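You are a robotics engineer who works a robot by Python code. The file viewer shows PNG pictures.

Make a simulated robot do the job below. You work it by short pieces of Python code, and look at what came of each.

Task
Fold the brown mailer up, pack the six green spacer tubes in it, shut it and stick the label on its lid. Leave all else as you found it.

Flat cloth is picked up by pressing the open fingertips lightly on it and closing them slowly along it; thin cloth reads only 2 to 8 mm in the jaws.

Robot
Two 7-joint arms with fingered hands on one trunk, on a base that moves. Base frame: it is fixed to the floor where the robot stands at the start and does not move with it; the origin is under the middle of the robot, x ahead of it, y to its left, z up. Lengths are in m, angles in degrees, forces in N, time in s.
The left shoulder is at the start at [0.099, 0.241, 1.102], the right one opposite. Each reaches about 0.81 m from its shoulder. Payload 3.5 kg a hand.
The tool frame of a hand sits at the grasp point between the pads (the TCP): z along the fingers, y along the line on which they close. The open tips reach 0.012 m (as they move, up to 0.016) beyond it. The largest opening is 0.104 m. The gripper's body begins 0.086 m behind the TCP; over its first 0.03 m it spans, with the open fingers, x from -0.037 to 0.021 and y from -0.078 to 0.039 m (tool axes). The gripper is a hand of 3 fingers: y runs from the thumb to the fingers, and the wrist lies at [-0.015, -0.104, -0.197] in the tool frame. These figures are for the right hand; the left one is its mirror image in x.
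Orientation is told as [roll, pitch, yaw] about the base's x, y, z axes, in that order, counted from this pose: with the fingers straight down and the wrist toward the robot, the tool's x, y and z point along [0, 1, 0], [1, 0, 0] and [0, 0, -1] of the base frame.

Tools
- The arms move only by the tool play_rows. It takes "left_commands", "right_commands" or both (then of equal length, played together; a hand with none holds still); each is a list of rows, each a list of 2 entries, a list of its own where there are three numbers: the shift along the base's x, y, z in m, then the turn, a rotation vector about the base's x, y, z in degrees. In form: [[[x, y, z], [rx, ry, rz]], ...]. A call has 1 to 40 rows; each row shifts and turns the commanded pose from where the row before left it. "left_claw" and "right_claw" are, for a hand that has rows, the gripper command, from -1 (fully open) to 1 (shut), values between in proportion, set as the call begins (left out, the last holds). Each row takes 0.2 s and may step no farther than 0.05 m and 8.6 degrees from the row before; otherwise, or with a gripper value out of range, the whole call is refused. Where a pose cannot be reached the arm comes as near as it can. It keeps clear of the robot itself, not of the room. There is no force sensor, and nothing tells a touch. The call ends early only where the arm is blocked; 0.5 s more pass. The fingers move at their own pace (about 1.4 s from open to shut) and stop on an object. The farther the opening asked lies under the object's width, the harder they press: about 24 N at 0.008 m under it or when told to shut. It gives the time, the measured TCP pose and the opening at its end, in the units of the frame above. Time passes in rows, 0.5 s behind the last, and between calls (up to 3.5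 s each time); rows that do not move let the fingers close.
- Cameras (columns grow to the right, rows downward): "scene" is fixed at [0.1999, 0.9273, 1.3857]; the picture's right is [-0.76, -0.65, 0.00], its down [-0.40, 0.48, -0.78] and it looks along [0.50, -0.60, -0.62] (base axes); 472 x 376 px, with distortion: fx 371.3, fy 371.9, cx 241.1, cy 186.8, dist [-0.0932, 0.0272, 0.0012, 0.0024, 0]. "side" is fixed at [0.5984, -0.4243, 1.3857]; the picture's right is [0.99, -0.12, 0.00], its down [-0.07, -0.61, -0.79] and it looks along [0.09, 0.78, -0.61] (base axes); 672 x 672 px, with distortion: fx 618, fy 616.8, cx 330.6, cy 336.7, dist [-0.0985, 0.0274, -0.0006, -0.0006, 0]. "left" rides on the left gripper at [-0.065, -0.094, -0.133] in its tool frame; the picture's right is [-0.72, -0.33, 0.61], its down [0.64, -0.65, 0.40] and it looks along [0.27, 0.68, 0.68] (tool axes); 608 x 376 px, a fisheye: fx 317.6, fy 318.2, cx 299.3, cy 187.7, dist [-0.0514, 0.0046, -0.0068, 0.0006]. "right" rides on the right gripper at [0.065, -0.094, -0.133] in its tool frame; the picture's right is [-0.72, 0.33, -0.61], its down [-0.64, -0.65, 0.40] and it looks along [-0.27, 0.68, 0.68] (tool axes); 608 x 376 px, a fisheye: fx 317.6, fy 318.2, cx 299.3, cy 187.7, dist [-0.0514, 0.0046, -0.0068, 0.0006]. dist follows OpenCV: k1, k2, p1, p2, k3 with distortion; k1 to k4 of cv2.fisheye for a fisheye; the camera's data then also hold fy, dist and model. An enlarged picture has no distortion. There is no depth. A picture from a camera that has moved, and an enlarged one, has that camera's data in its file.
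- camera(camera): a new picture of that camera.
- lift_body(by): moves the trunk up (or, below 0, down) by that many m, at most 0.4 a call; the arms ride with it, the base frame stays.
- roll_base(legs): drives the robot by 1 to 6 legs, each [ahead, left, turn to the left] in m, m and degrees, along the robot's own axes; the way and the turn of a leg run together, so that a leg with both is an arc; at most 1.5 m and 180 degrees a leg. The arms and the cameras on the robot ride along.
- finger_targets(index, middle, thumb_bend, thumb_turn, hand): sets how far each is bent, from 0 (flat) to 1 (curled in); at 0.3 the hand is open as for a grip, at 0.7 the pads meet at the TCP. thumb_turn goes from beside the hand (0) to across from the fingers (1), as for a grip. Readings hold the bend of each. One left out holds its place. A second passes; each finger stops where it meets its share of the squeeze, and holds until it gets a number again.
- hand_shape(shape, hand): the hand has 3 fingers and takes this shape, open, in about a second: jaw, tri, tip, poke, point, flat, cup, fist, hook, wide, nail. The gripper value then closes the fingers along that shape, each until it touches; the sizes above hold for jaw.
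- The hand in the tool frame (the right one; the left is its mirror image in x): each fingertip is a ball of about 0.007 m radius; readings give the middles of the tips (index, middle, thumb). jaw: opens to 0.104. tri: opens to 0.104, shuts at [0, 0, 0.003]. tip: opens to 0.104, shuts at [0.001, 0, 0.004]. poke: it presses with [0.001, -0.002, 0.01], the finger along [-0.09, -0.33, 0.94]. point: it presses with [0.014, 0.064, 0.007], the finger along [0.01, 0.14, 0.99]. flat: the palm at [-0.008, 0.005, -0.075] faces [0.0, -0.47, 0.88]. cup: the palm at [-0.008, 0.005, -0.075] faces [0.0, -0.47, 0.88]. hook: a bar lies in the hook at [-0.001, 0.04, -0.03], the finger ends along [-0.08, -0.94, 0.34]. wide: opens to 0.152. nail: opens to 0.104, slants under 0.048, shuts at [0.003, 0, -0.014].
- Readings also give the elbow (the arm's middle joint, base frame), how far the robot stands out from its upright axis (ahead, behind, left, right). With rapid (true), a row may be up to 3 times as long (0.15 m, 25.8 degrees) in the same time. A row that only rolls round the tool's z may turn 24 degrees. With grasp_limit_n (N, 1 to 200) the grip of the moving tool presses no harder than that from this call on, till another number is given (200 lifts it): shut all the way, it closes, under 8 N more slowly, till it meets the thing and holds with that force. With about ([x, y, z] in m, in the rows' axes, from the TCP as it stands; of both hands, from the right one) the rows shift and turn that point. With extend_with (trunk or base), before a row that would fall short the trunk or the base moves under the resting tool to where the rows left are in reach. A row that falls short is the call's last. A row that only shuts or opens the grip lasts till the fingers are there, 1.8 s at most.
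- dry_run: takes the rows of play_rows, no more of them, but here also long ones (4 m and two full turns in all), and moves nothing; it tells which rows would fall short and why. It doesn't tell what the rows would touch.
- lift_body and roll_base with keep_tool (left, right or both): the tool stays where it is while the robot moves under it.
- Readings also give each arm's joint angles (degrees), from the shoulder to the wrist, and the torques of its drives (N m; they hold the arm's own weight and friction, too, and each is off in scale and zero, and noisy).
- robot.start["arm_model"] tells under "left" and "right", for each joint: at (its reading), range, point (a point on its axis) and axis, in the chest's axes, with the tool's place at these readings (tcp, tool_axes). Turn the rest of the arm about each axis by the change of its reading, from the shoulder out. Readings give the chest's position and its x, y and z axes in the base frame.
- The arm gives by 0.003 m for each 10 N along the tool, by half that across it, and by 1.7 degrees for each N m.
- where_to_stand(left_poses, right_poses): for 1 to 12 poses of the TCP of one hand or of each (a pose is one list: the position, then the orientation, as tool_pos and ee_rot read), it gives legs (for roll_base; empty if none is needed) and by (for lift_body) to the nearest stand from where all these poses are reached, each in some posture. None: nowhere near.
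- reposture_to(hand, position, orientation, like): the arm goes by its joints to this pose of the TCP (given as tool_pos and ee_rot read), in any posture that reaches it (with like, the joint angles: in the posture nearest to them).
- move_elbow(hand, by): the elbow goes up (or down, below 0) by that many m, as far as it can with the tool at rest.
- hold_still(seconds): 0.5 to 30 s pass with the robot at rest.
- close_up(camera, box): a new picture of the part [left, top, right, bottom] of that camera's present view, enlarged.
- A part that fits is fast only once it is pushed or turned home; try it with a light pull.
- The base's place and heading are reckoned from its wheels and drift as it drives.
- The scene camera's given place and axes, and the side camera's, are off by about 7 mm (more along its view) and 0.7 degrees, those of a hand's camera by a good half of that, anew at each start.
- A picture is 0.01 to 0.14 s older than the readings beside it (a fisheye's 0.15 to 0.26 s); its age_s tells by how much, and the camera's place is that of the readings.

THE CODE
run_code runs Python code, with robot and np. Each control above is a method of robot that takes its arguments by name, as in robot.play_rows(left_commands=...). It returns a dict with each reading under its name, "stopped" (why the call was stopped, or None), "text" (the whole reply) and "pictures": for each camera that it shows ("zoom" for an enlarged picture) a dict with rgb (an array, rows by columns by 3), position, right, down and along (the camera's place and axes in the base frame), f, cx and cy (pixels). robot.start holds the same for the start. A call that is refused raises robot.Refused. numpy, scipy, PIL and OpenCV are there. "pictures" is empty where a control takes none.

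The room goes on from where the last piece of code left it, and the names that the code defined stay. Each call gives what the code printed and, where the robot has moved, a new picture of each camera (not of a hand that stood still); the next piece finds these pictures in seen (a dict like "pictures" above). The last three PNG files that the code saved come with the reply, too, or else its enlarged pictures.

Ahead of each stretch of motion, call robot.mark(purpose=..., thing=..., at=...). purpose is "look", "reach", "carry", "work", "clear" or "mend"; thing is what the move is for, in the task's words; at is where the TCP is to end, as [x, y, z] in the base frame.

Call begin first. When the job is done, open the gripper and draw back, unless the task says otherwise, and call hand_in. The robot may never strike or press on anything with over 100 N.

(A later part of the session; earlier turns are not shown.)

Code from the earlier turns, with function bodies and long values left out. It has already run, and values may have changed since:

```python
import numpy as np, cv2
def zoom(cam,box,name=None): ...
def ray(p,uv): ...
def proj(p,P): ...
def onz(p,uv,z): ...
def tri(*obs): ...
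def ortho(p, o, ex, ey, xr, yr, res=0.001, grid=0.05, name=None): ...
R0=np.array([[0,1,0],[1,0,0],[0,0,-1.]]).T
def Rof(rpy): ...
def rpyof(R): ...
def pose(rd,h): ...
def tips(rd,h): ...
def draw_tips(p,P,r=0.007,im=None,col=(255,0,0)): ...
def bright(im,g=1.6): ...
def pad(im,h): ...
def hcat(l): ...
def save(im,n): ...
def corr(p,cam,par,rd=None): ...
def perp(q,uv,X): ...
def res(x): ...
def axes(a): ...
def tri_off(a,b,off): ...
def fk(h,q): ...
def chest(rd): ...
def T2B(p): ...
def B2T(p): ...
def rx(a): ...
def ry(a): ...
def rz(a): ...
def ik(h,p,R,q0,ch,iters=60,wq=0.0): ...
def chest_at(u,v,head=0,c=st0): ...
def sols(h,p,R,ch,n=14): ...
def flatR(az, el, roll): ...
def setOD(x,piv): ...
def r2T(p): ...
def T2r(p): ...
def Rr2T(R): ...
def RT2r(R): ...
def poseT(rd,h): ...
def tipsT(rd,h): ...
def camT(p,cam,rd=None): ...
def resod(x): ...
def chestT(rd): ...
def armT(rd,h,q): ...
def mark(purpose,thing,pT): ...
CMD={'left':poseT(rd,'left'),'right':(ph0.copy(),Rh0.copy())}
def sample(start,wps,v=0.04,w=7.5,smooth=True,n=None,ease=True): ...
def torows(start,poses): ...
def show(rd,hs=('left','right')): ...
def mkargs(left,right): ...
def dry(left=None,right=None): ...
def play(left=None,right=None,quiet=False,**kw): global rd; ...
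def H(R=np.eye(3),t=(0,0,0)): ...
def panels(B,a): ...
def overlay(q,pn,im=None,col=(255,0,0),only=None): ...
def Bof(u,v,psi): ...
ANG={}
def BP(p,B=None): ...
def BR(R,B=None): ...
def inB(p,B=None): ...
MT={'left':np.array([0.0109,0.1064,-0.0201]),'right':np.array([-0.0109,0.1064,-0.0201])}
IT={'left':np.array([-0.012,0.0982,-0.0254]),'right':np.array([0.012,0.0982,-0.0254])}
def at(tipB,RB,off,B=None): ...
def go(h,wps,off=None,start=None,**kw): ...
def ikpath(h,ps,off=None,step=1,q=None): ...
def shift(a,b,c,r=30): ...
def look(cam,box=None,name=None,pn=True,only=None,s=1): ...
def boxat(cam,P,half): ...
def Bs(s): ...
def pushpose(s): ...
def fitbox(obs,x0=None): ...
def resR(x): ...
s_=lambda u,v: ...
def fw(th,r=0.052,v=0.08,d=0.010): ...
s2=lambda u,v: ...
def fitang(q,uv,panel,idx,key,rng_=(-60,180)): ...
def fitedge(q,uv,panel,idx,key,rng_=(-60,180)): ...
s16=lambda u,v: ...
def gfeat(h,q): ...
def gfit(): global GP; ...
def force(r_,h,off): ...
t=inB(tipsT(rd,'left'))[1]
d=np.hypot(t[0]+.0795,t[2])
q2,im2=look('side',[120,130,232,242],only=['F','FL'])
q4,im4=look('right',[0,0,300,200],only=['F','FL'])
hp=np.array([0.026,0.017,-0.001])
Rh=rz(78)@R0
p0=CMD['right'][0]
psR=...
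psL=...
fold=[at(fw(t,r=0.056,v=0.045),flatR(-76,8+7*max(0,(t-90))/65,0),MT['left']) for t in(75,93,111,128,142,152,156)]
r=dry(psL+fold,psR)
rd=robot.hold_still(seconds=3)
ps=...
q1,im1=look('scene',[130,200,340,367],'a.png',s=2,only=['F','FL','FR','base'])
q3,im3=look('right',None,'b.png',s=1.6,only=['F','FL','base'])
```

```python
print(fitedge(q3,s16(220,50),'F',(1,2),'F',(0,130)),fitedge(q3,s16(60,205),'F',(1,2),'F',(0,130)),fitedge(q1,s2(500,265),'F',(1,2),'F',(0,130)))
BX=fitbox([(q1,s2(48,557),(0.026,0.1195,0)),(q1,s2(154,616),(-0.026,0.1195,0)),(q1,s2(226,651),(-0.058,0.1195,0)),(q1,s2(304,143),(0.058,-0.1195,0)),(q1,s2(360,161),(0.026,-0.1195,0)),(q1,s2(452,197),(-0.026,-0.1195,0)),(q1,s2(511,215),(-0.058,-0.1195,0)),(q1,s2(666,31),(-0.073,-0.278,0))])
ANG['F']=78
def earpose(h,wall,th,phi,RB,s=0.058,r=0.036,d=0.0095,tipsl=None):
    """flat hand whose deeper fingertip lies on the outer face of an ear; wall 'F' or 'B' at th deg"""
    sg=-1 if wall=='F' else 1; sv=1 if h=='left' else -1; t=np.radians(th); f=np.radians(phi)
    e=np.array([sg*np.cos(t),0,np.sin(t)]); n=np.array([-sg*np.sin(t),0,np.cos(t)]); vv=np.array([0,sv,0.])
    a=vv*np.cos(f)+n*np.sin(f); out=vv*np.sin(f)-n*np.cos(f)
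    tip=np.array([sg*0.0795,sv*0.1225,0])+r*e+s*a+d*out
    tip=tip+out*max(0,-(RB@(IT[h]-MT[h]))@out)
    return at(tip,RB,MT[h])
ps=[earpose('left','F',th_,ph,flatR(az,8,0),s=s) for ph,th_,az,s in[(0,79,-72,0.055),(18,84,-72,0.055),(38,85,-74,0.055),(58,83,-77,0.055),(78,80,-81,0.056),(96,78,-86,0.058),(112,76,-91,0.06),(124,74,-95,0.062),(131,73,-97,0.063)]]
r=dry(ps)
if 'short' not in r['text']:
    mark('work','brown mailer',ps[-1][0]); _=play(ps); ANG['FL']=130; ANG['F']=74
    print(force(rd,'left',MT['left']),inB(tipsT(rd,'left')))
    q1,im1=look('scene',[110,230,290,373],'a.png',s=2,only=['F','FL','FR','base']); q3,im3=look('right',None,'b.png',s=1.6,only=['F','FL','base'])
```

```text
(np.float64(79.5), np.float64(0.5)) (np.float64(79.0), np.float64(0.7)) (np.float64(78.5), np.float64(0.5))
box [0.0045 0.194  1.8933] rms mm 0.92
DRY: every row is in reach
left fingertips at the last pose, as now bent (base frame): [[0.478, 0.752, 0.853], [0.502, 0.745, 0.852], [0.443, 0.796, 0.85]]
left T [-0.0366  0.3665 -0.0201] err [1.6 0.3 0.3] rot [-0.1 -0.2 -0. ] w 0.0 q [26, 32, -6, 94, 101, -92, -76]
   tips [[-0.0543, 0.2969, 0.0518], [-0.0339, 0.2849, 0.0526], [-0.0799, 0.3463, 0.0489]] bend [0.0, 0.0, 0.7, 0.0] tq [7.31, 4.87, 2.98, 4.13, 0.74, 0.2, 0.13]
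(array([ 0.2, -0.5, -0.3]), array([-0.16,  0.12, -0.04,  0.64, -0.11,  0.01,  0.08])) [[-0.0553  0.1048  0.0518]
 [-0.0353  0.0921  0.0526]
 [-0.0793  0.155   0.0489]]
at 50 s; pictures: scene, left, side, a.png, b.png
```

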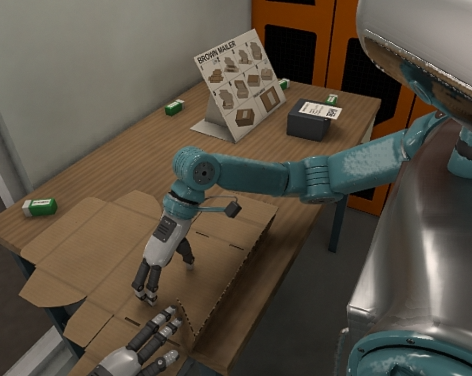

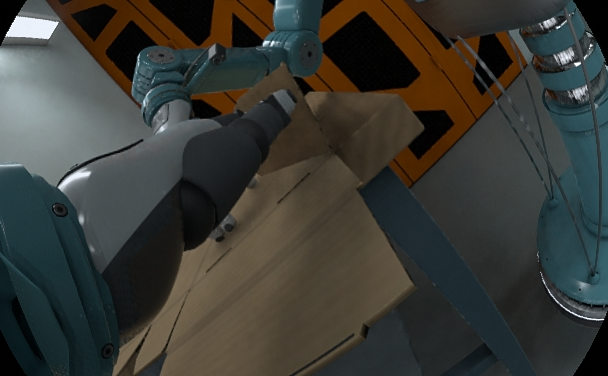

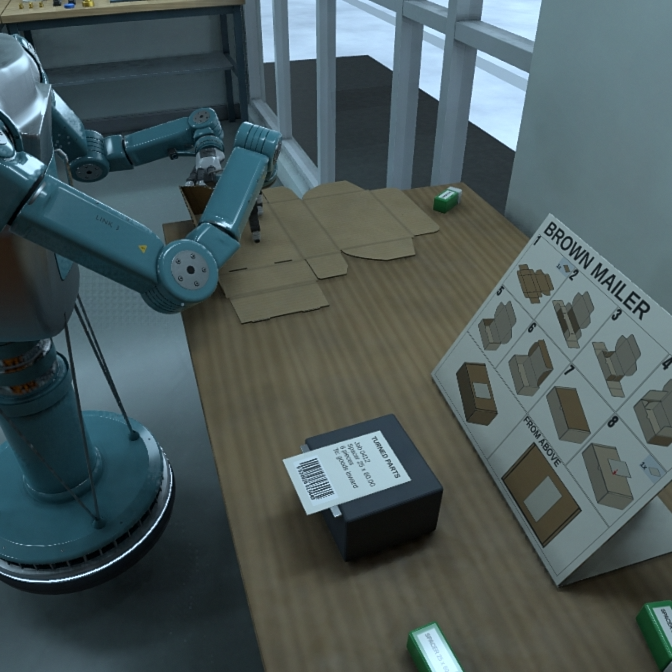

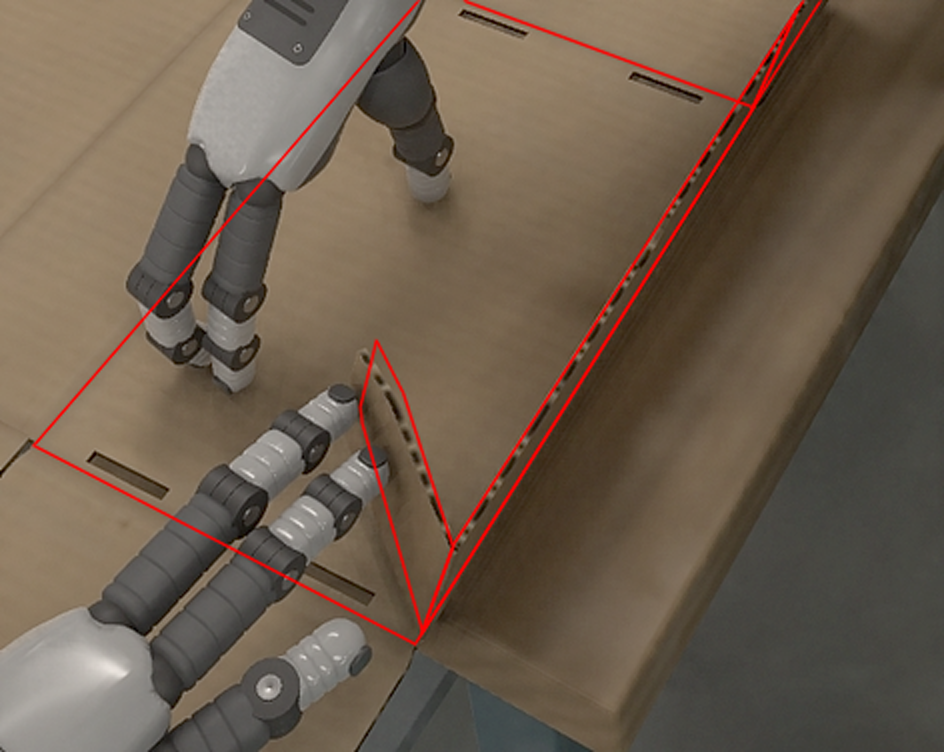

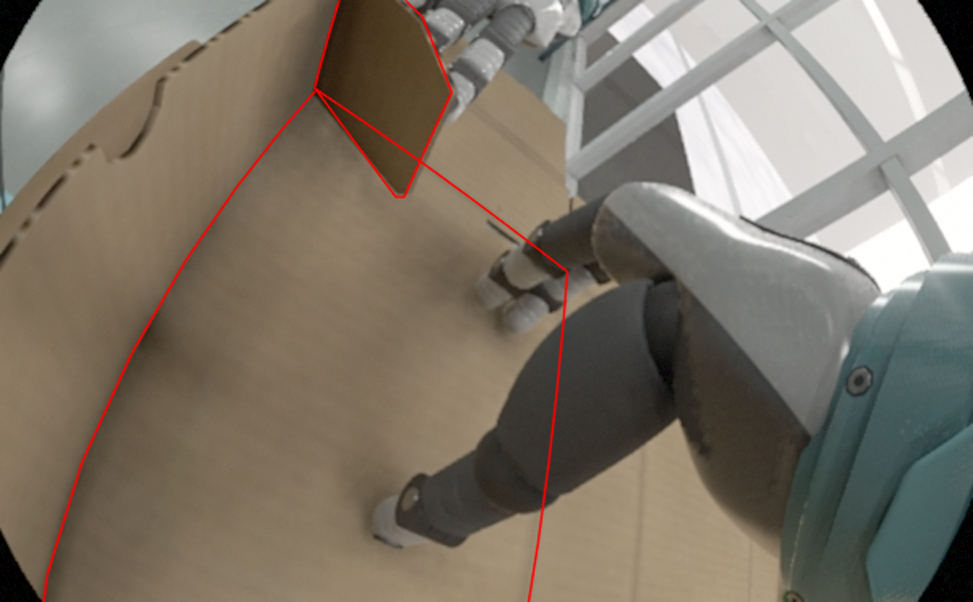

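```python
def chain(a,b,r0,r1,n): return [np.r_[np.array(a)+(np.array(b)-a)*t,r0+(r1-r0)*t] for t in np.linspace(0,1,n)]
def handsph(h,shape,op=0.104):
    P={}
    if shape=='flat':
        P['middle']=chain([-0.011,0.1064,-0.020],[-0.012,0.030,-0.080],0.0075,0.011,9)
        P['index']=chain([0.012,0.098,-0.0254],[0.012,0.025,-0.083],0.0075,0.011,9)
        P['thumb']=chain([0.041,0.056,-0.047],[0.046,0.036,-0.058],0.0075,0.0105,3)+chain([0.046,0.036,-0.058],[0.036,0.008,-0.073],0.0105,0.012,3)+chain([0.032,0.0,-0.078],[0.012,-0.028,-0.097],0.015,0.015,3)
    else:
        y=op/2+0.007; k=(0.059-y)
        m=[[-0.011,y,0.004],[-0.011,0.066-0.85*k,-0.013],[-0.011,0.064-0.5*k,-0.041+0.15*k],[-0.012,0.030,-0.080]]
        i=[[0.006,y-0.001,0.004],[0.008,0.054-0.85*k,-0.013],[0.010,0.046-0.5*k,-0.037+0.1*k],[0.012,0.022,-0.080]]
        t=[[0,-y,0.002],[0.002,-0.051+0.8*k,-0.019],[0.003,-0.042+0.45*k,-0.048],[0,-0.035,-0.090]]
        for n,c in(('middle',m),('index',i)): P[n]=chain(c[0],c[1],0.0075,0.0095,3)+chain(c[1],c[2],0.0095,0.0105,4)[1:]+chain(c[2],c[3],0.0105,0.011,5)[1:]
        P['thumb']=chain(t[0],t[1],0.0075,0.0105,3)+chain(t[1],t[2],0.0105,0.012,4)[1:]+chain(t[2],t[3],0.014,0.017,4)[1:]
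    P['palm']=chain([-0.02,0.018,-0.088],[-0.026,-0.045,-0.125],0.016,0.02,5)+chain([0.008,0.014,-0.09],[0.0,-0.05,-0.125],0.016,0.022,5)
    P['wrist']=chain([-0.015,-0.075,-0.158],[-0.015,-0.104,-0.197],0.042,0.045,3)
    P['cam']=chain([0.068,-0.102,-0.141],[0.02,-0.085,-0.16],0.019,0.008,3)
    S=np.array([s for v in P.values() for s in v]); N=[k for k,v in P.items() for s in v]
    if h=='left': S[:,0]*=-1
    return S,N
def polydist(X,P):
    n=np.cross(P[1]-P[0],P[2]-P[1]); n/=np.linalg.norm(n); d=(X-P[0])@n; inside=np.ones(len(X),bool); best=np.full(len(X),9.)
    for i in range(len(P)):
        a,b=P[i],P[(i+1)%len(P)]; e=b-a
        inside&=(np.cross(e,X-a)@n>=0); t=np.clip((X-a)@e/(e@e),0,1); best=np.minimum(best,np.linalg.norm(X-a-np.outer(t,e),axis=1))
    return np.where(inside,np.abs(d),best)
def boxdist(X,lo,hi,M=None):
    if M is not None: X=(X-M[:3,3])@M[:3,:3]
    d=np.maximum(np.array(lo)-X,X-np.array(hi)); return np.linalg.norm(np.maximum(d,0),axis=1)+np.minimum(d.max(1),0)
OBST={'table':([-0.146,-0.85,-0.036],[0.52,0.306,-0.002],None),'rail':([-0.125,-0.83,-0.09],[0.5,0.285,-0.036],None)}
def world_sph(h,ps,shape,op=0.104):
    S,N=handsph(h,shape,op); return ps[0]+S[:,:3]@ps[1].T,S[:,3],N
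def clear(h,ps,shape,op=0.104,ang=None,B=None,thr=0.012,skip=(),other=None):
    X,r,N=world_sph(h,ps,shape,op); out=[]
    for n,P in panels(BX if B is None else B,ANG if ang is None else ang).items():
        if n.startswith('slot') or n in skip: continue
        d=polydist(X,P)-r-0.0015
        for part in dict.fromkeys(N):
            m=min(x for x,k in zip(d,N) if k==part)
            if m<thr: out.append((n,part,int(round(m*1000))))
    for n,(lo,hi,M) in OBST.items():
        if n in skip: continue
        d=boxdist(X,lo,hi,M)-r; i=d.argmin()
        if d[i]<thr: out.append((n,N[i],int(round(d[i]*1000))))
    if other is not None:
        X2,r2,N2=other; D=np.linalg.norm(X[:,None]-X2[None],axis=2)-r[:,None]-r2[None]; i,j=np.unravel_index(D.argmin(),D.shape)
        if D[i,j]<max(thr,0.02): out.append(('other '+N2[j],N[i],int(round(D[i,j]*1000))))
    return sorted(out,key=lambda x:x[2])[:5]
def chk(h,pss,shape,op=0.104,angs=None,**kw):
    for i,ps in enumerate(pss):
        c=clear(h,ps,shape,op[i] if np.ndim(op) else op,ang={**ANG,**angs[i]} if angs else None,**kw)
        if c: print(' ',i,c)
ANG.update(F=79,FL=73)
def bw(th,r=0.062,v=0.117,d=0.010):
    t=np.radians(th); return np.array([0.0795+r*np.cos(t)+d*np.sin(t),v,r*np.sin(t)-d*np.cos(t)])
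RBk=flatR(-81,8,-180)
wps=[at([-0.05,0.185,0.055],flatR(-88,8,-25),MT['left']),at([-0.115,0.235,0.02],flatR(-80,5,-70),MT['left']),at([-0.115,0.235,-0.055],flatR(-80,0,-110),MT['left']),at([0.02,0.175,-0.075],flatR(-80,0,-160),MT['left']),at([0.115,0.135,-0.055],flatR(-81,5,-178),MT['left']),at(bw(0)+[0,0.002,-0.022],RBk,MT['left'])]
ps=go('left',wps,off=MT['left'],v=0.045,w=8.4); print(len(ps),BP(bw(0)))
chk('left',ps,'flat'); _=ikpath('left',ps,MT['left'],step=4); r=dry(ps)
```

```text
29 [ 0.142   0.3156 -0.01  ]
  0 [('FL', 'index', -8), ('FL', 'middle', -7)]
  1 [('FL', 'middle', -6), ('FL', 'index', 5)]
  19 [('iL', 'thumb', 11)]
  27 [('iL', 'palm', 4)]
  28 [('table', 'middle', 4), ('iL', 'palm', 7), ('BL', 'middle', 8)]
0 [ 24.  34.  -5.  94. 103. -92. -74.] 0.0 tip [-0.037  0.107  0.052] wr [-0.013  0.571  0.097] el [-0.29  0.59  0.06]
4 [ 10.  45.   6.  96. 115. -94. -55.] 0.0 tip [-0.053  0.19   0.055] wr [-0.068  0.655  0.096] el [-0.35  0.64  0.09]
8 [ -8.  48.  14.  97. 126. -95. -40.] 0.0 tip [-0.1    0.227  0.037] wr [-0.137  0.69   0.064] el [-0.41  0.65  0.11]
12 [-13.  49.  10.  92. 133. -95. -25.] 0.0 tip [-0.115  0.235  0.001] wr [-0.165  0.696  0.016] el [-0.42  0.65  0.11]
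16 [  -4.   46.   -3.   76.  139. -101.  -11.] 0.0 tip [-0.115  0.235 -0.053] wr [-0.169  0.696 -0.059] el [-0.4   0.64  0.09]
20 [   8.   43.  -12.   67.  144. -100.   17.] 0.0 tip [-0.069  0.214 -0.069] wr [-0.126  0.676 -0.078] el [-0.36  0.62  0.07]
24 [ 31.  33. -21.  48. 143. -97.  46.] 0.0 tip [ 0.03   0.171 -0.075] wr [-0.029  0.635 -0.08 ] el [-0.26  0.58  0.06]
28 [ 53.  26. -27.  35. 136. -88.  71.] 0.0 tip [ 0.142  0.119 -0.032] wr [ 0.086  0.586 -0.001] el [-0.17  0.54  0.11]
DRY: every row is in reach
left fingertips at the last pose, as now bent (base frame): [[0.683, 0.831, 0.773], [0.667, 0.814, 0.77], [0.694, 0.883, 0.788]]
at 50 s; pictures: scene, side
```

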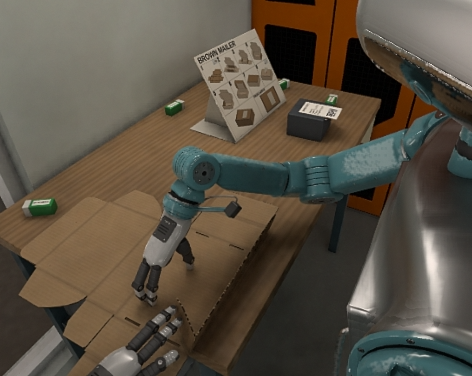

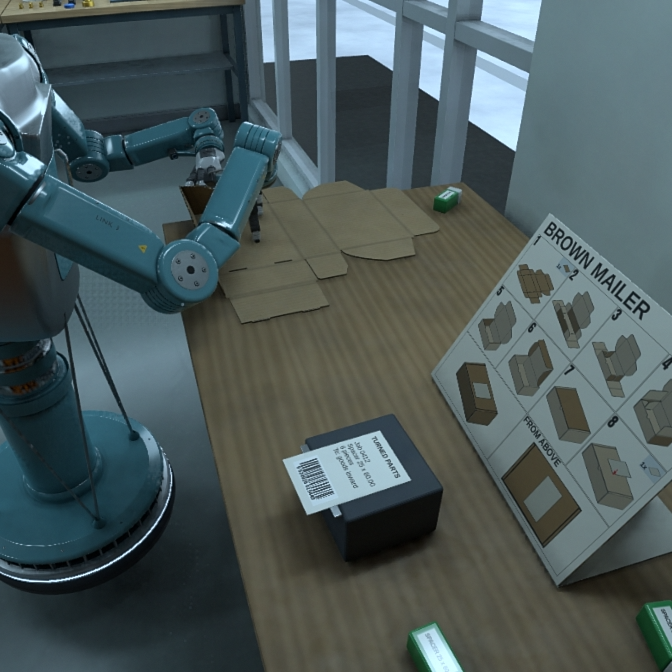

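```python
wps[-2]=at([0.118,0.14,-0.06],flatR(-81,4,-178),MT['left']); wps[-1]=at(bw(0,v=0.121)+[0,0.002,-0.02],RBk,MT['left'])
ps=go('left',wps,off=MT['left'],v=0.045,w=8.4)
mark('reach','brown mailer',ps[-1][0]); _=play(ps)
print(force(rd,'left',MT['left']),inB(tipsT(rd,'left')))
q1,im1=look('scene',[20,220,216,376],'a.png',s=2); q3,im3=look('right',None,'b.png',s=1.6,only=['F','FL','base']); q4,im4=look('left',None,'c.png',s=1.6)
```

```text
left T [0.1391 0.3802 0.0619] err [-2.4 -1.1  0.9] rot [-0.2  0.  -0.3] w 0.0958 q [53, 27, -28, 37, 137, -87, 72]
   tips [[0.1592, 0.3348, -0.0234], [0.1395, 0.3196, -0.0281], [0.1802, 0.3834, -0.0113]] bend [0.0, 0.0, 0.7, 0.0] tq [12.61, 3.55, 2.81, 4.06, 0.81, -0.22, -0.03]
(array([ 0.4, -0.5, -0.1]), array([ 0.79,  0.05,  0.15,  0.74, -0.1 ,  0.09,  0.02])) [[ 0.1593  0.1356 -0.0234]
 [ 0.1391  0.1211 -0.0281]
 [ 0.1819  0.1835 -0.0113]]
at 57 s; pictures: scene, left, side, a.png, b.png, c.png
```

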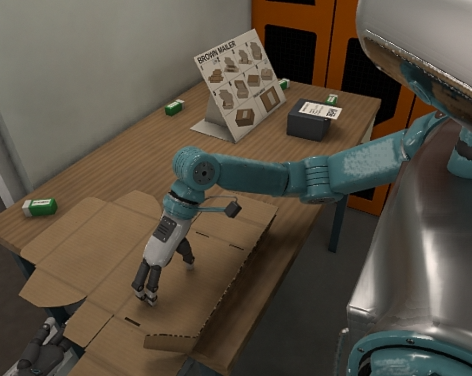

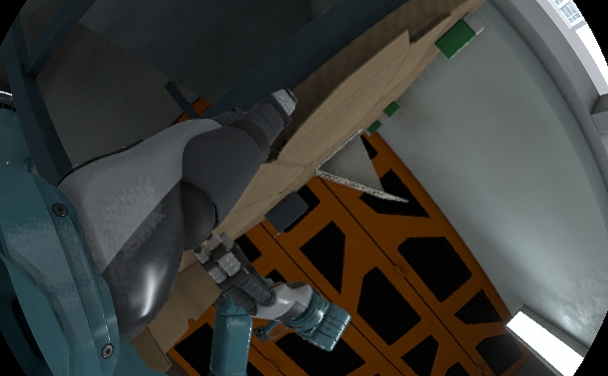

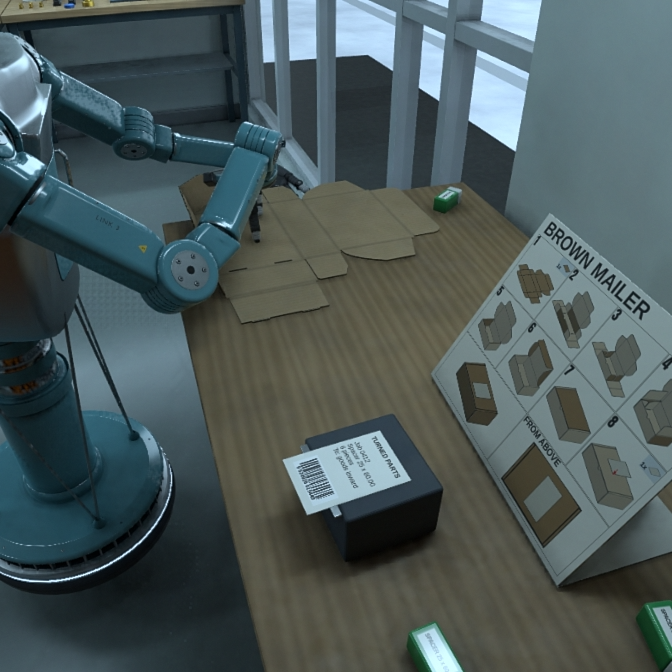

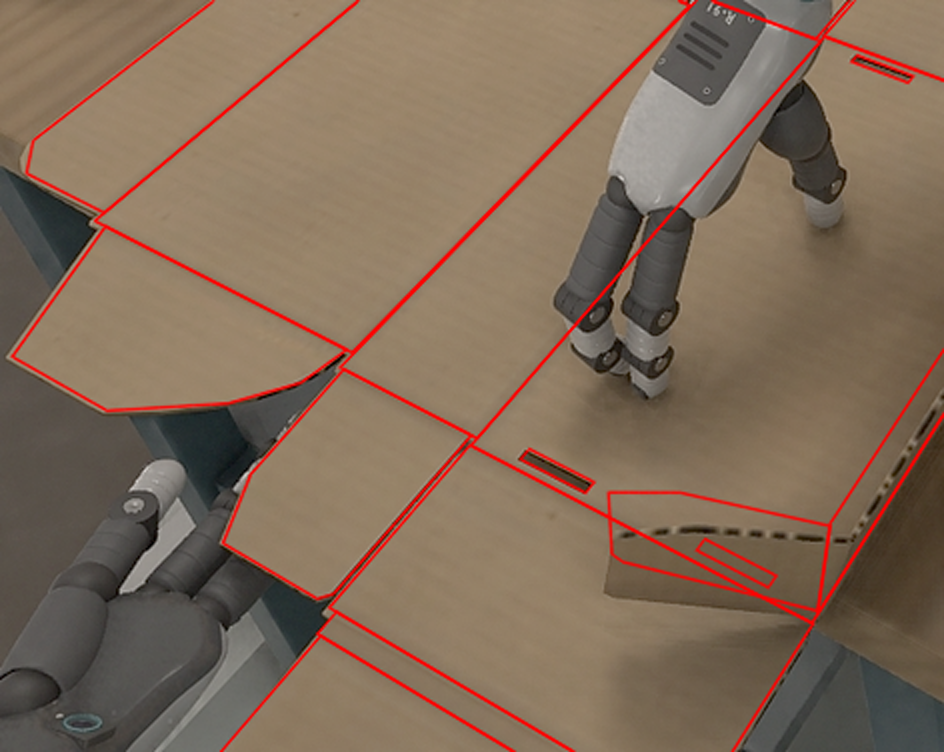

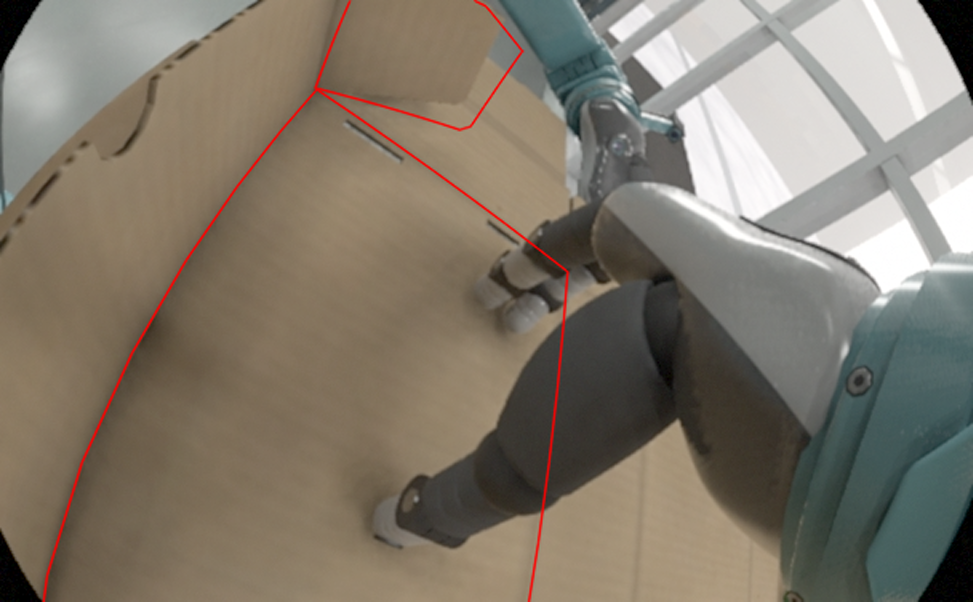

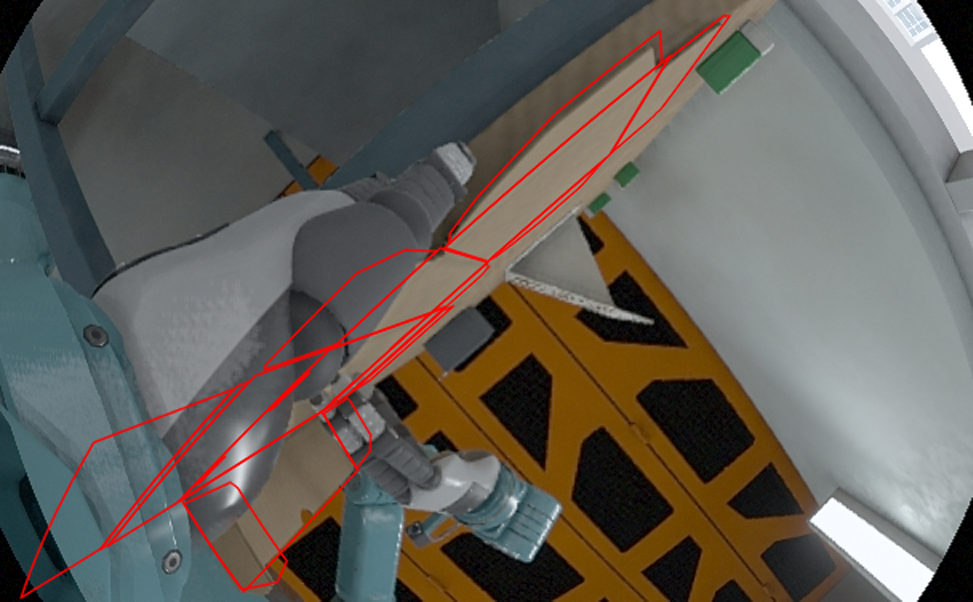

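```python
print('ear',fitang(q1,s2(606,593),'FL',1,'FL',(0,135)),fitang(q3,s16(462,102),'FL',1,'FL',(0,135)))
ANG['FL']=62
qt1,imt=look('left',[330,70,430,170],'a.png',pn=False); rdt1=rd
def thmax(ps,op,names_,lid=0):
    X,r,N=world_sph('right',ps,'jaw',op)
    for th in range(85,140):
        pn=panels(BX,{**ANG,'B':th,'lid':lid})
        if min((polydist(X,pn[n])-r).min() for n in names_)<0.002: return th
    return 140
for yaw,roll,u0,op in[(20,0,-0.028,0.07),(35,0,-0.033,0.07),(35,15,-0.033,0.07),(50,10,-0.035,0.08),(50,20,-0.03,0.08),(65,20,-0.025,0.088),(20,0,-0.035,0.056),(35,15,-0.04,0.056)]:
    R=rz(yaw)@rx(-roll)@R0; ps_=(BP([u0,-0.02,0.012]),BR(R))
    print(yaw,roll,u0,op,'lid',thmax(ps_,op,['lid','tuck','dL','dR']),'wall',thmax(ps_,op,['B']),clear('right',ps_,'jaw',op,skip=('base','table')),ik('right',*ps_,rd['right_joint angles'],chestT(rd),wq=0.3)[:2])
```

```text
ear (np.float64(63.5), np.float64(2.5)) (np.float64(58.5), np.float64(5.1))
20 0 -0.028 0.07 lid 123 wall 126 [('F', 'thumb', 5)] (array([  43.8714,   10.6658,  -51.2392,  122.5971,   12.2068, -100.9946,   37.2888]), np.float64(5.087711184088697e-06))
35 0 -0.033 0.07 lid 123 wall 132 [('F', 'thumb', 5)] (array([ 44.9795,  14.9293, -49.4775, 122.9535,  23.9622, -94.0665,  25.8269]), np.float64(7.373762332469124e-06))
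35 15 -0.033 0.07 lid 128 wall 139 [('F', 'thumb', 5)] (array([  48.2272,   11.4257,  -59.5668,  123.3118,    9.6215, -101.6934,   24.6316]), np.float64(4.1864137834915334e-05))
50 10 -0.035 0.08 lid 124 wall 140 [('F', 'thumb', 7)] (array([ 47.9193,  16.9117, -53.8589, 123.8458,  25.6768, -91.4228,  12.8136]), np.float64(3.548944682293555e-05))
50 20 -0.03 0.08 lid 128 wall 140 [('F', 'thumb', 5)] (array([ 49.0177,  15.3697, -59.9843, 124.8257,  14.8828, -94.1402,  11.9428]), np.float64(4.040755179432979e-06))
65 20 -0.025 0.088 lid 125 wall 140 [] (array([ 49.3226,  19.5668, -56.248 , 123.9849,  27.1318, -84.9878,  -2.5851]), np.float64(5.528631690870853e-06))
20 0 -0.035 0.056 lid 125 wall 134 [('F', 'thumb', 4)] (array([  43.2483,   10.8077,  -51.722 ,  123.9453,   11.6437, -101.7727,   37.755 ]), np.float64(5.399670481437407e-06))
35 15 -0.04 0.056 lid 129 wall 140 [('F', 'thumb', 0)] (array([  47.7179,   11.5069,  -60.1311,  124.5743,    9.0295, -102.5676,   25.125 ]), np.float64(5.3145772416187706e-05))
at 57 s; pictures: a.png
```

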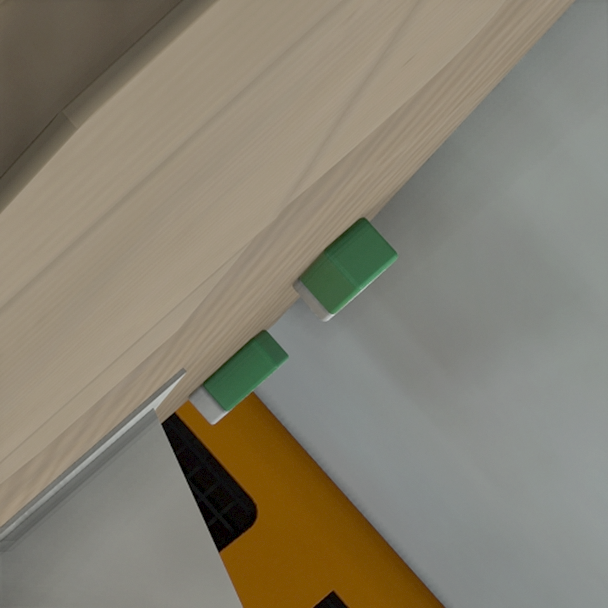

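```python
hp=np.array([-0.027,-0.025,-0.004]); Rh=rz(42)@rx(-12)@R0
p0=CMD['right'][0]; up=(p0+[0,0,0.013],CMD['right'][1])
psR=[up]+go('right',[(BP([0.012,0.005,0.025]),BR(rz(68)@rx(-3)@R0)),(BP(hp+[0,0,0.026]),BR(Rh))],start=up,v=0.03,w=8.4)+[(BP(hp+[0,0,z_]),BR(Rh)) for z_ in(0.014,0.005,0)]
chk('right',psR,'jaw',0.08,skip=('base','table'))
BK=[(-6,0.121,-81,7),(6,0.121,-81,7),(19,0.118,-81,7),(32,0.104,-83,7),(45,0.085,-86,8),(58,0.068,-88,8),(71,0.058,-91,9),(84,0.055,-94,9),(97,0.055,-97,10),(110,0.055,-100,11),(121,0.055,-102,12),(128,0.055,-103,12)]
pB_=[at(bw(t,v=v_),flatR(az,el,-180),MT['left']) for t,v_,az,el in BK]
chk('left',pB_,'flat',angs=[{'B':max(0,b[0])} for b in BK],thr=0.004,other=world_sph('right',(BP(hp+[0,0,0.016]),BR(Rh)),'jaw',0.08))
psL=[CMD['left']]*len(psR)+pB_
r=dry(psL,psR)
if 'short' not in r['text']:
    mark('work','brown mailer',psL[-1][0]); _=play(psL[:len(psR)+6],psR,right_claw=-0.55); ANG['B']=55
    print(force(rd,'left',MT['left']),force(rd,'right',np.zeros(3)),inB(tipsT(rd,'left')))
    q1,im1=look('scene',[40,150,324,376],'a.png',s=2); q2,im2=look('side',[170,90,430,350],'b.png')
```

```text
7 [('F', 'thumb', 10)]
  8 [('F', 'thumb', 9)]
  9 [('F', 'thumb', 8)]
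  0 [('BL', 'middle', -5), ('BL', 'index', 1)]
  1 [('BL', 'middle', -11), ('BL', 'index', 0), ('B', 'middle', 1), ('dL', 'index', 1)]
  2 [('BL', 'middle', -10), ('B', 'middle', 1), ('BL', 'index', 2)]
  3 [('BL', 'middle', -10), ('B', 'middle', -2), ('BL', 'palm', 3), ('BL', 'index', 4)]
  4 [('BL', 'middle', -11), ('B', 'middle', -6), ('BL', 'palm', -3), ('lid', 'middle', 2)]
  5 [('BL', 'middle', -11), ('BL', 'palm', -7), ('B', 'middle', -6), ('lid', 'middle', -2), ('dL', 'middle', 0)]
  6 [('BL', 'palm', -7), ('BL', 'middle', -5), ('B', 'middle', -4), ('lid', 'middle', -3), ('dL', 'middle', -2)]
  7 [('BL', 'palm', -3), ('B', 'middle', 1), ('lid', 'middle', 1), ('BL', 'middle', 2), ('dL', 'middle', 2)]
  8 [('B', 'middle', 1)]
  9 [('B', 'middle', 1)]
  10 [('B', 'middle', 1)]
  11 [('B', 'middle', 1)]
DRY: every row is in reach
left fingertips at the last pose, as now bent (base frame): [[0.615, 0.74, 0.862], [0.593, 0.729, 0.857], [0.644, 0.783, 0.878]]
right fingertips at the last pose, as now bent (base frame): [[0.562, 0.678, 0.792], [0.576, 0.67, 0.796], [0.508, 0.59, 0.795]]
left T [0.1313 0.3278 0.1365] err [ 1.4  2.5 -1.8] rot [ 0.9 -0.5  0.2] w 0.0958 q [52, 29, -28, 59, 136, -79, 87]
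   tips [[0.1469, 0.282, 0.0505], [0.1267, 0.27, 0.0466], [0.1732, 0.3276, 0.0637]] bend [0.0, 0.01, 0.7, 0.0] tq [13.9, 0.53, 3.46, 5.7, 1.85, -0.83, 0.08]
right T [-0.0215  0.1706  0.0131] err [ 0.2  2.5 17.1] rot [ 0.8 -1.1 -0.4] w 0.079 q [48, 15, -56, 124, 17, -95, 19]
   tips [[0.0091, 0.2059, 0.0094], [0.0209, 0.1944, 0.0122], [-0.0562, 0.1352, 0.0093]] bend [0.4, 0.39, 0.4, 0.99] tq [-2.53, 2.76, -3.07, -5.76, 2.6, -1.13, -0.03]
(array([-2.4, -3.8,  3.3]), array([ 2.1 , -2.69, -0.05,  2.19,  0.91, -0.78,  0.13])) (array([  1.4,   6.1, -33.3]), array([-11.23,   4.17,  -6.28,  -8.92,   2.93,  -1.57,  -0.04])) [[0.1452 0.0832 0.0505]
 [0.1247 0.0719 0.0466]
 [0.173  0.128  0.0637]]
at 61 s; pictures: scene, right, left, side, a.png, b.png
```

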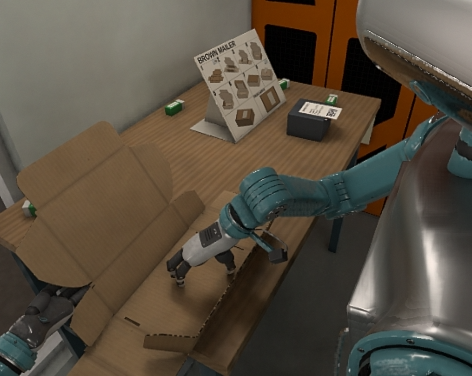

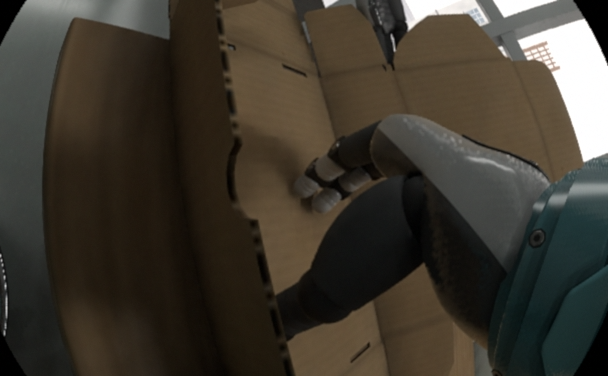

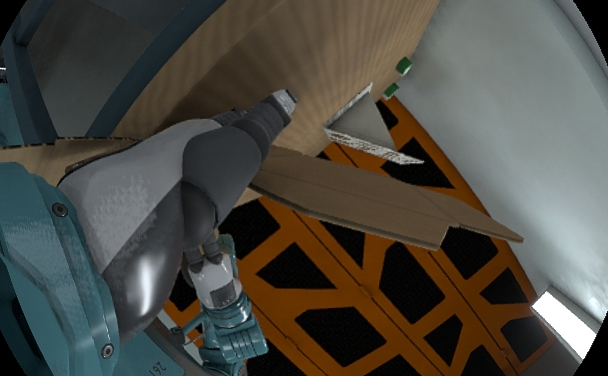

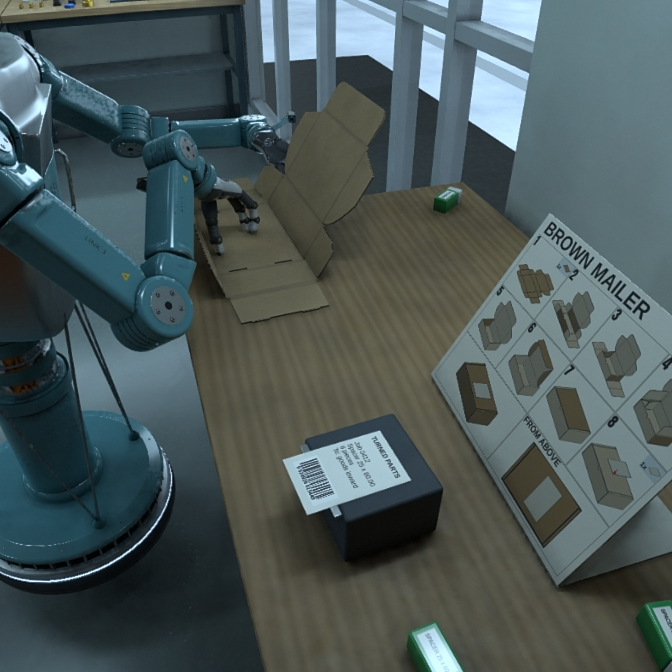

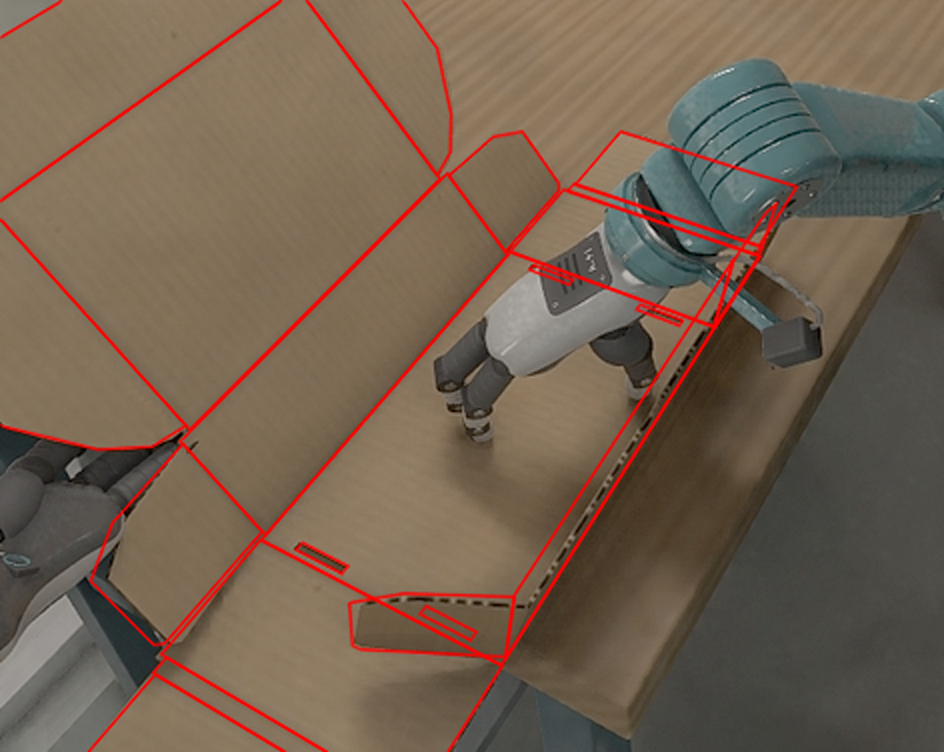

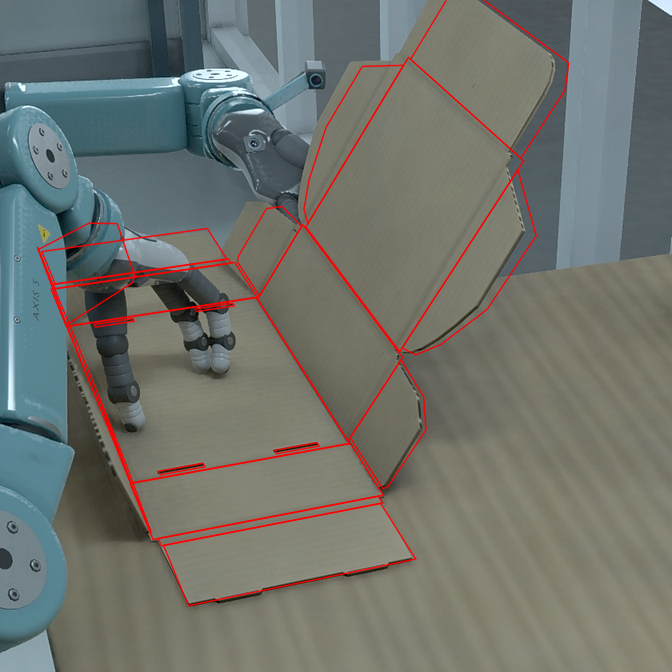

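```python
print('F',fitedge(q1,s2(600,478),'F',(1,2),'F',(0,130)))
qt2,imt=look('left',[350,40,440,130],'c.png',pn=False); rdt2=rd
mark('work','brown mailer',pB_[-1][0]); _=play(pB_[6:]); ANG['B']=124
print(force(rd,'left',MT['left']),inB(tipsT(rd,'left')))
q1,im1=look('scene',[80,150,364,376],'a.png',s=2); q2,im2=look('side',[100,70,380,350],'b.png')
```

```text
F (np.float64(75.5), np.float64(0.6))
left T [0.073  0.2998 0.152 ] err [0.4 0.1 2.1] rot [ 0.  -1.   0.5] w 0.0958 q [54, 32, -34, 67, 137, -86, 91]
   tips [[0.077, 0.2568, 0.062], [0.055, 0.2503, 0.0582], [0.1148, 0.2932, 0.0795]] bend [0.0, 0.0, 0.7, 0.0] tq [10.93, 2.56, 2.69, 3.86, 0.86, -0.87, 0.1]
(array([-3.4, -0.5, -0.7]), array([-0.65, -0.45, -1.21,  0.71, -0.11, -0.9 ,  0.15])) [[0.0746 0.0604 0.062 ]
 [0.0523 0.0546 0.0582]
 [0.1135 0.0956 0.0795]]
at 63 s; pictures: scene, left, side, c.png, a.png, b.png
```

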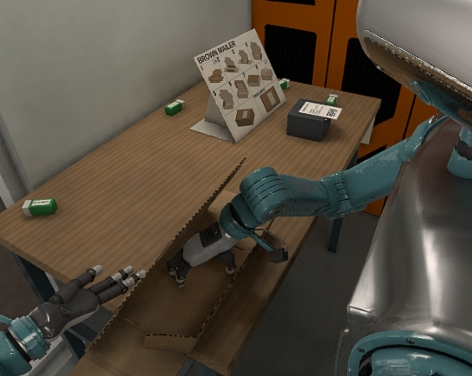

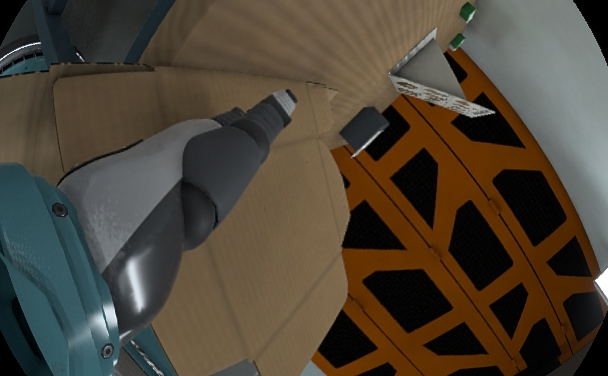

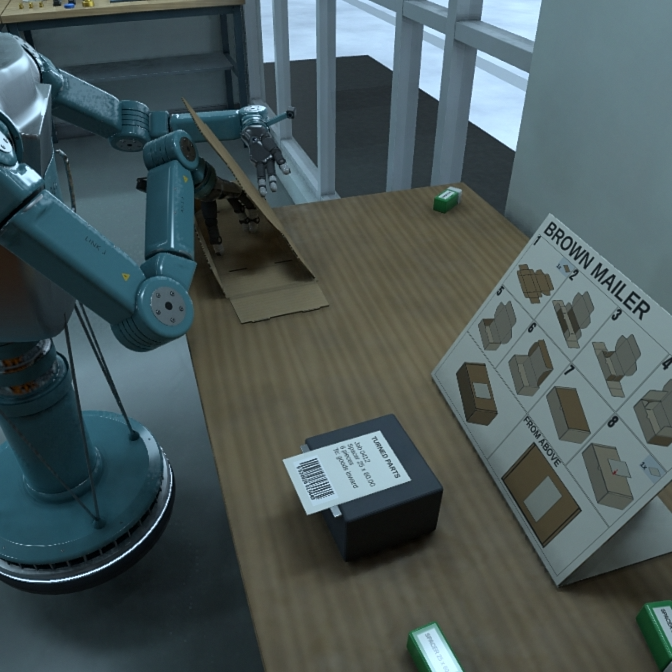

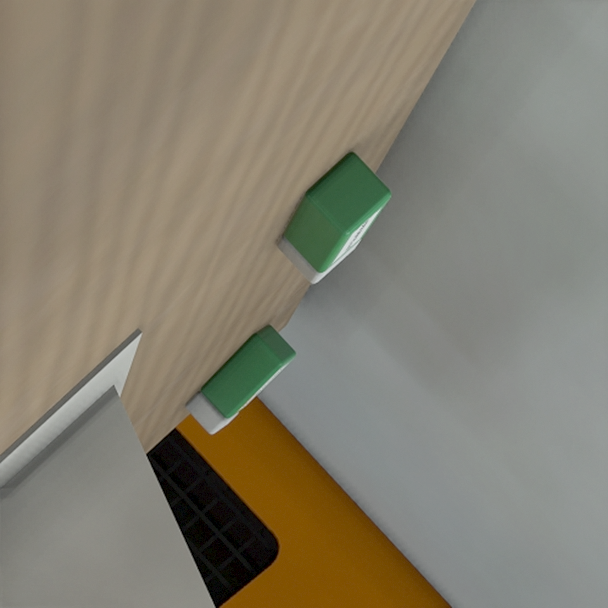

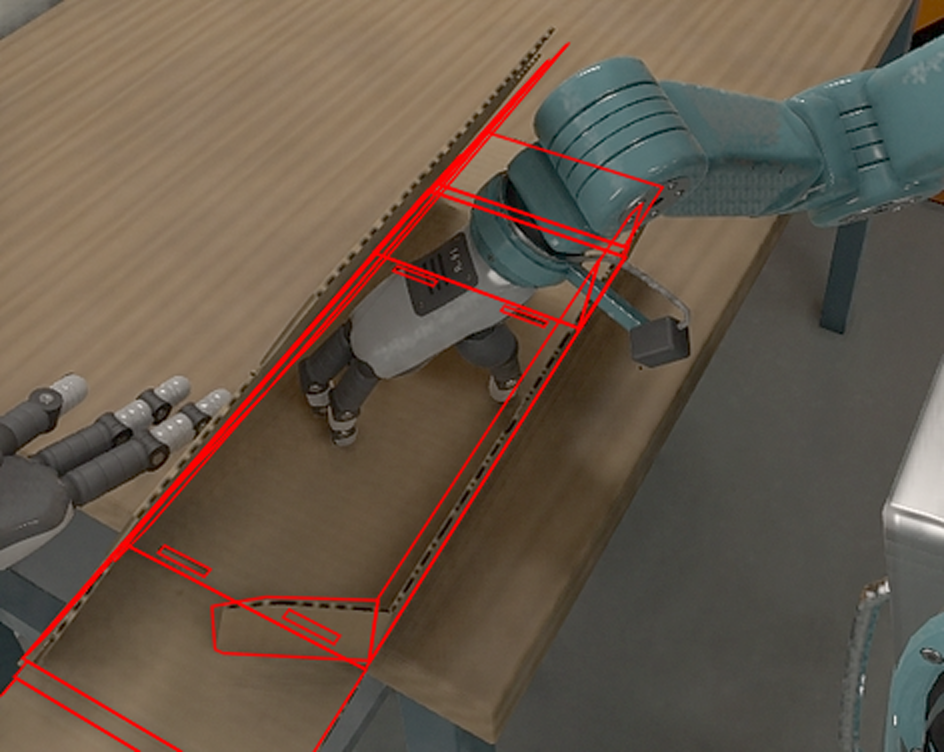

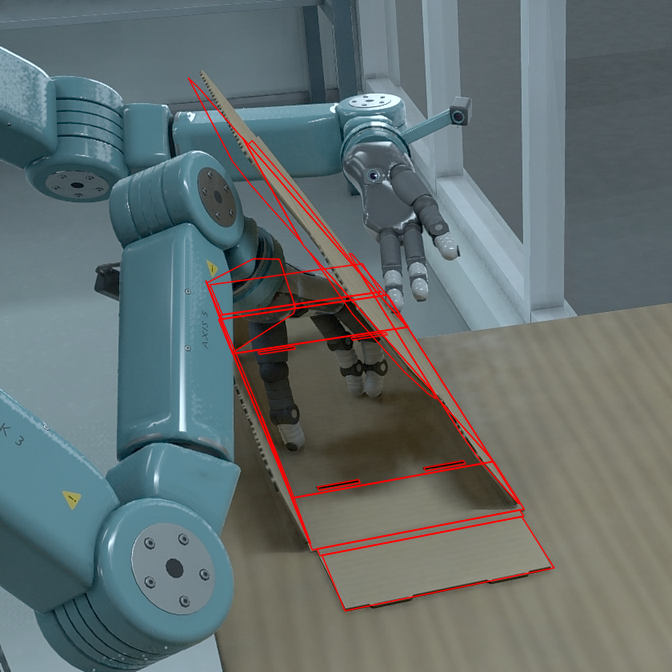

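```python
ps=[at(bw(t,v=0.055),flatR(-103,12,-180),MT['left']) for t in(133,136)]
_=play(ps); rd=robot.hold_still(seconds=4); ANG['B']=130
print(force(rd,'left',MT['left']),inB(tipsT(rd,'left')))
q2,im2=look('side',[100,70,380,350],'a.png',only=['B','lid','tuck','BR','base'])
ANG['B']=68
wps=[at(bw(105,v=0.07,r=0.058),flatR(-102,11,-180),MT['left']),at(bw(72,v=0.115,r=0.05),flatR(-99,9,-180),MT['left']),at(bw(62,v=0.172,r=0.04,d=0.014),flatR(-95,8,-180),MT['left'])]
ps=go('left',wps,off=MT['left'],v=0.03)
r=dry(ps)
if 'short' not in r['text']:
    mark('reach','brown mailer',ps[-1][0]); _=play(ps)
    q1,im1=look('scene',[20,150,304,376],'b.png',s=2); q2,im2=look('side',[150,50,450,350],'c.png')
```

```text
left T [0.0681 0.2997 0.1472] err [2.9 0.3 2.1] rot [-0.1 -1.   0.5] w 0.0958 q [52, 33, -34, 69, 137, -86, 91]
   tips [[0.0723, 0.2565, 0.0573], [0.0499, 0.2495, 0.056], [0.11, 0.293, 0.0747]] bend [0.0, 0.01, 0.7, 0.0] tq [10.48, 3.45, 2.28, 4.01, 0.42, -0.99, 0.21]
(array([-2.6, -0.1, -3.5]), array([-1.48,  0.03, -1.63,  0.24, -0.96, -0.76,  0.14])) [[0.0678 0.0603 0.0591]
 [0.0442 0.054  0.057 ]
 [0.1069 0.0956 0.0761]]
DRY: left hand would fall short: row 6 (row 6: the arm is stretched; short by 0.01 m and 1.0 degrees; the last pose is in reach with the trunk moved by -0.1 m; with extend_with the robot looks for a place from which the rows are in reach)
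left fingertips at the last pose, as now bent (base frame): [[0.645, 0.872, 0.834], [0.625, 0.857, 0.833], [0.668, 0.919, 0.848]]
at 68 s; pictures: scene, left, side, a.png
```

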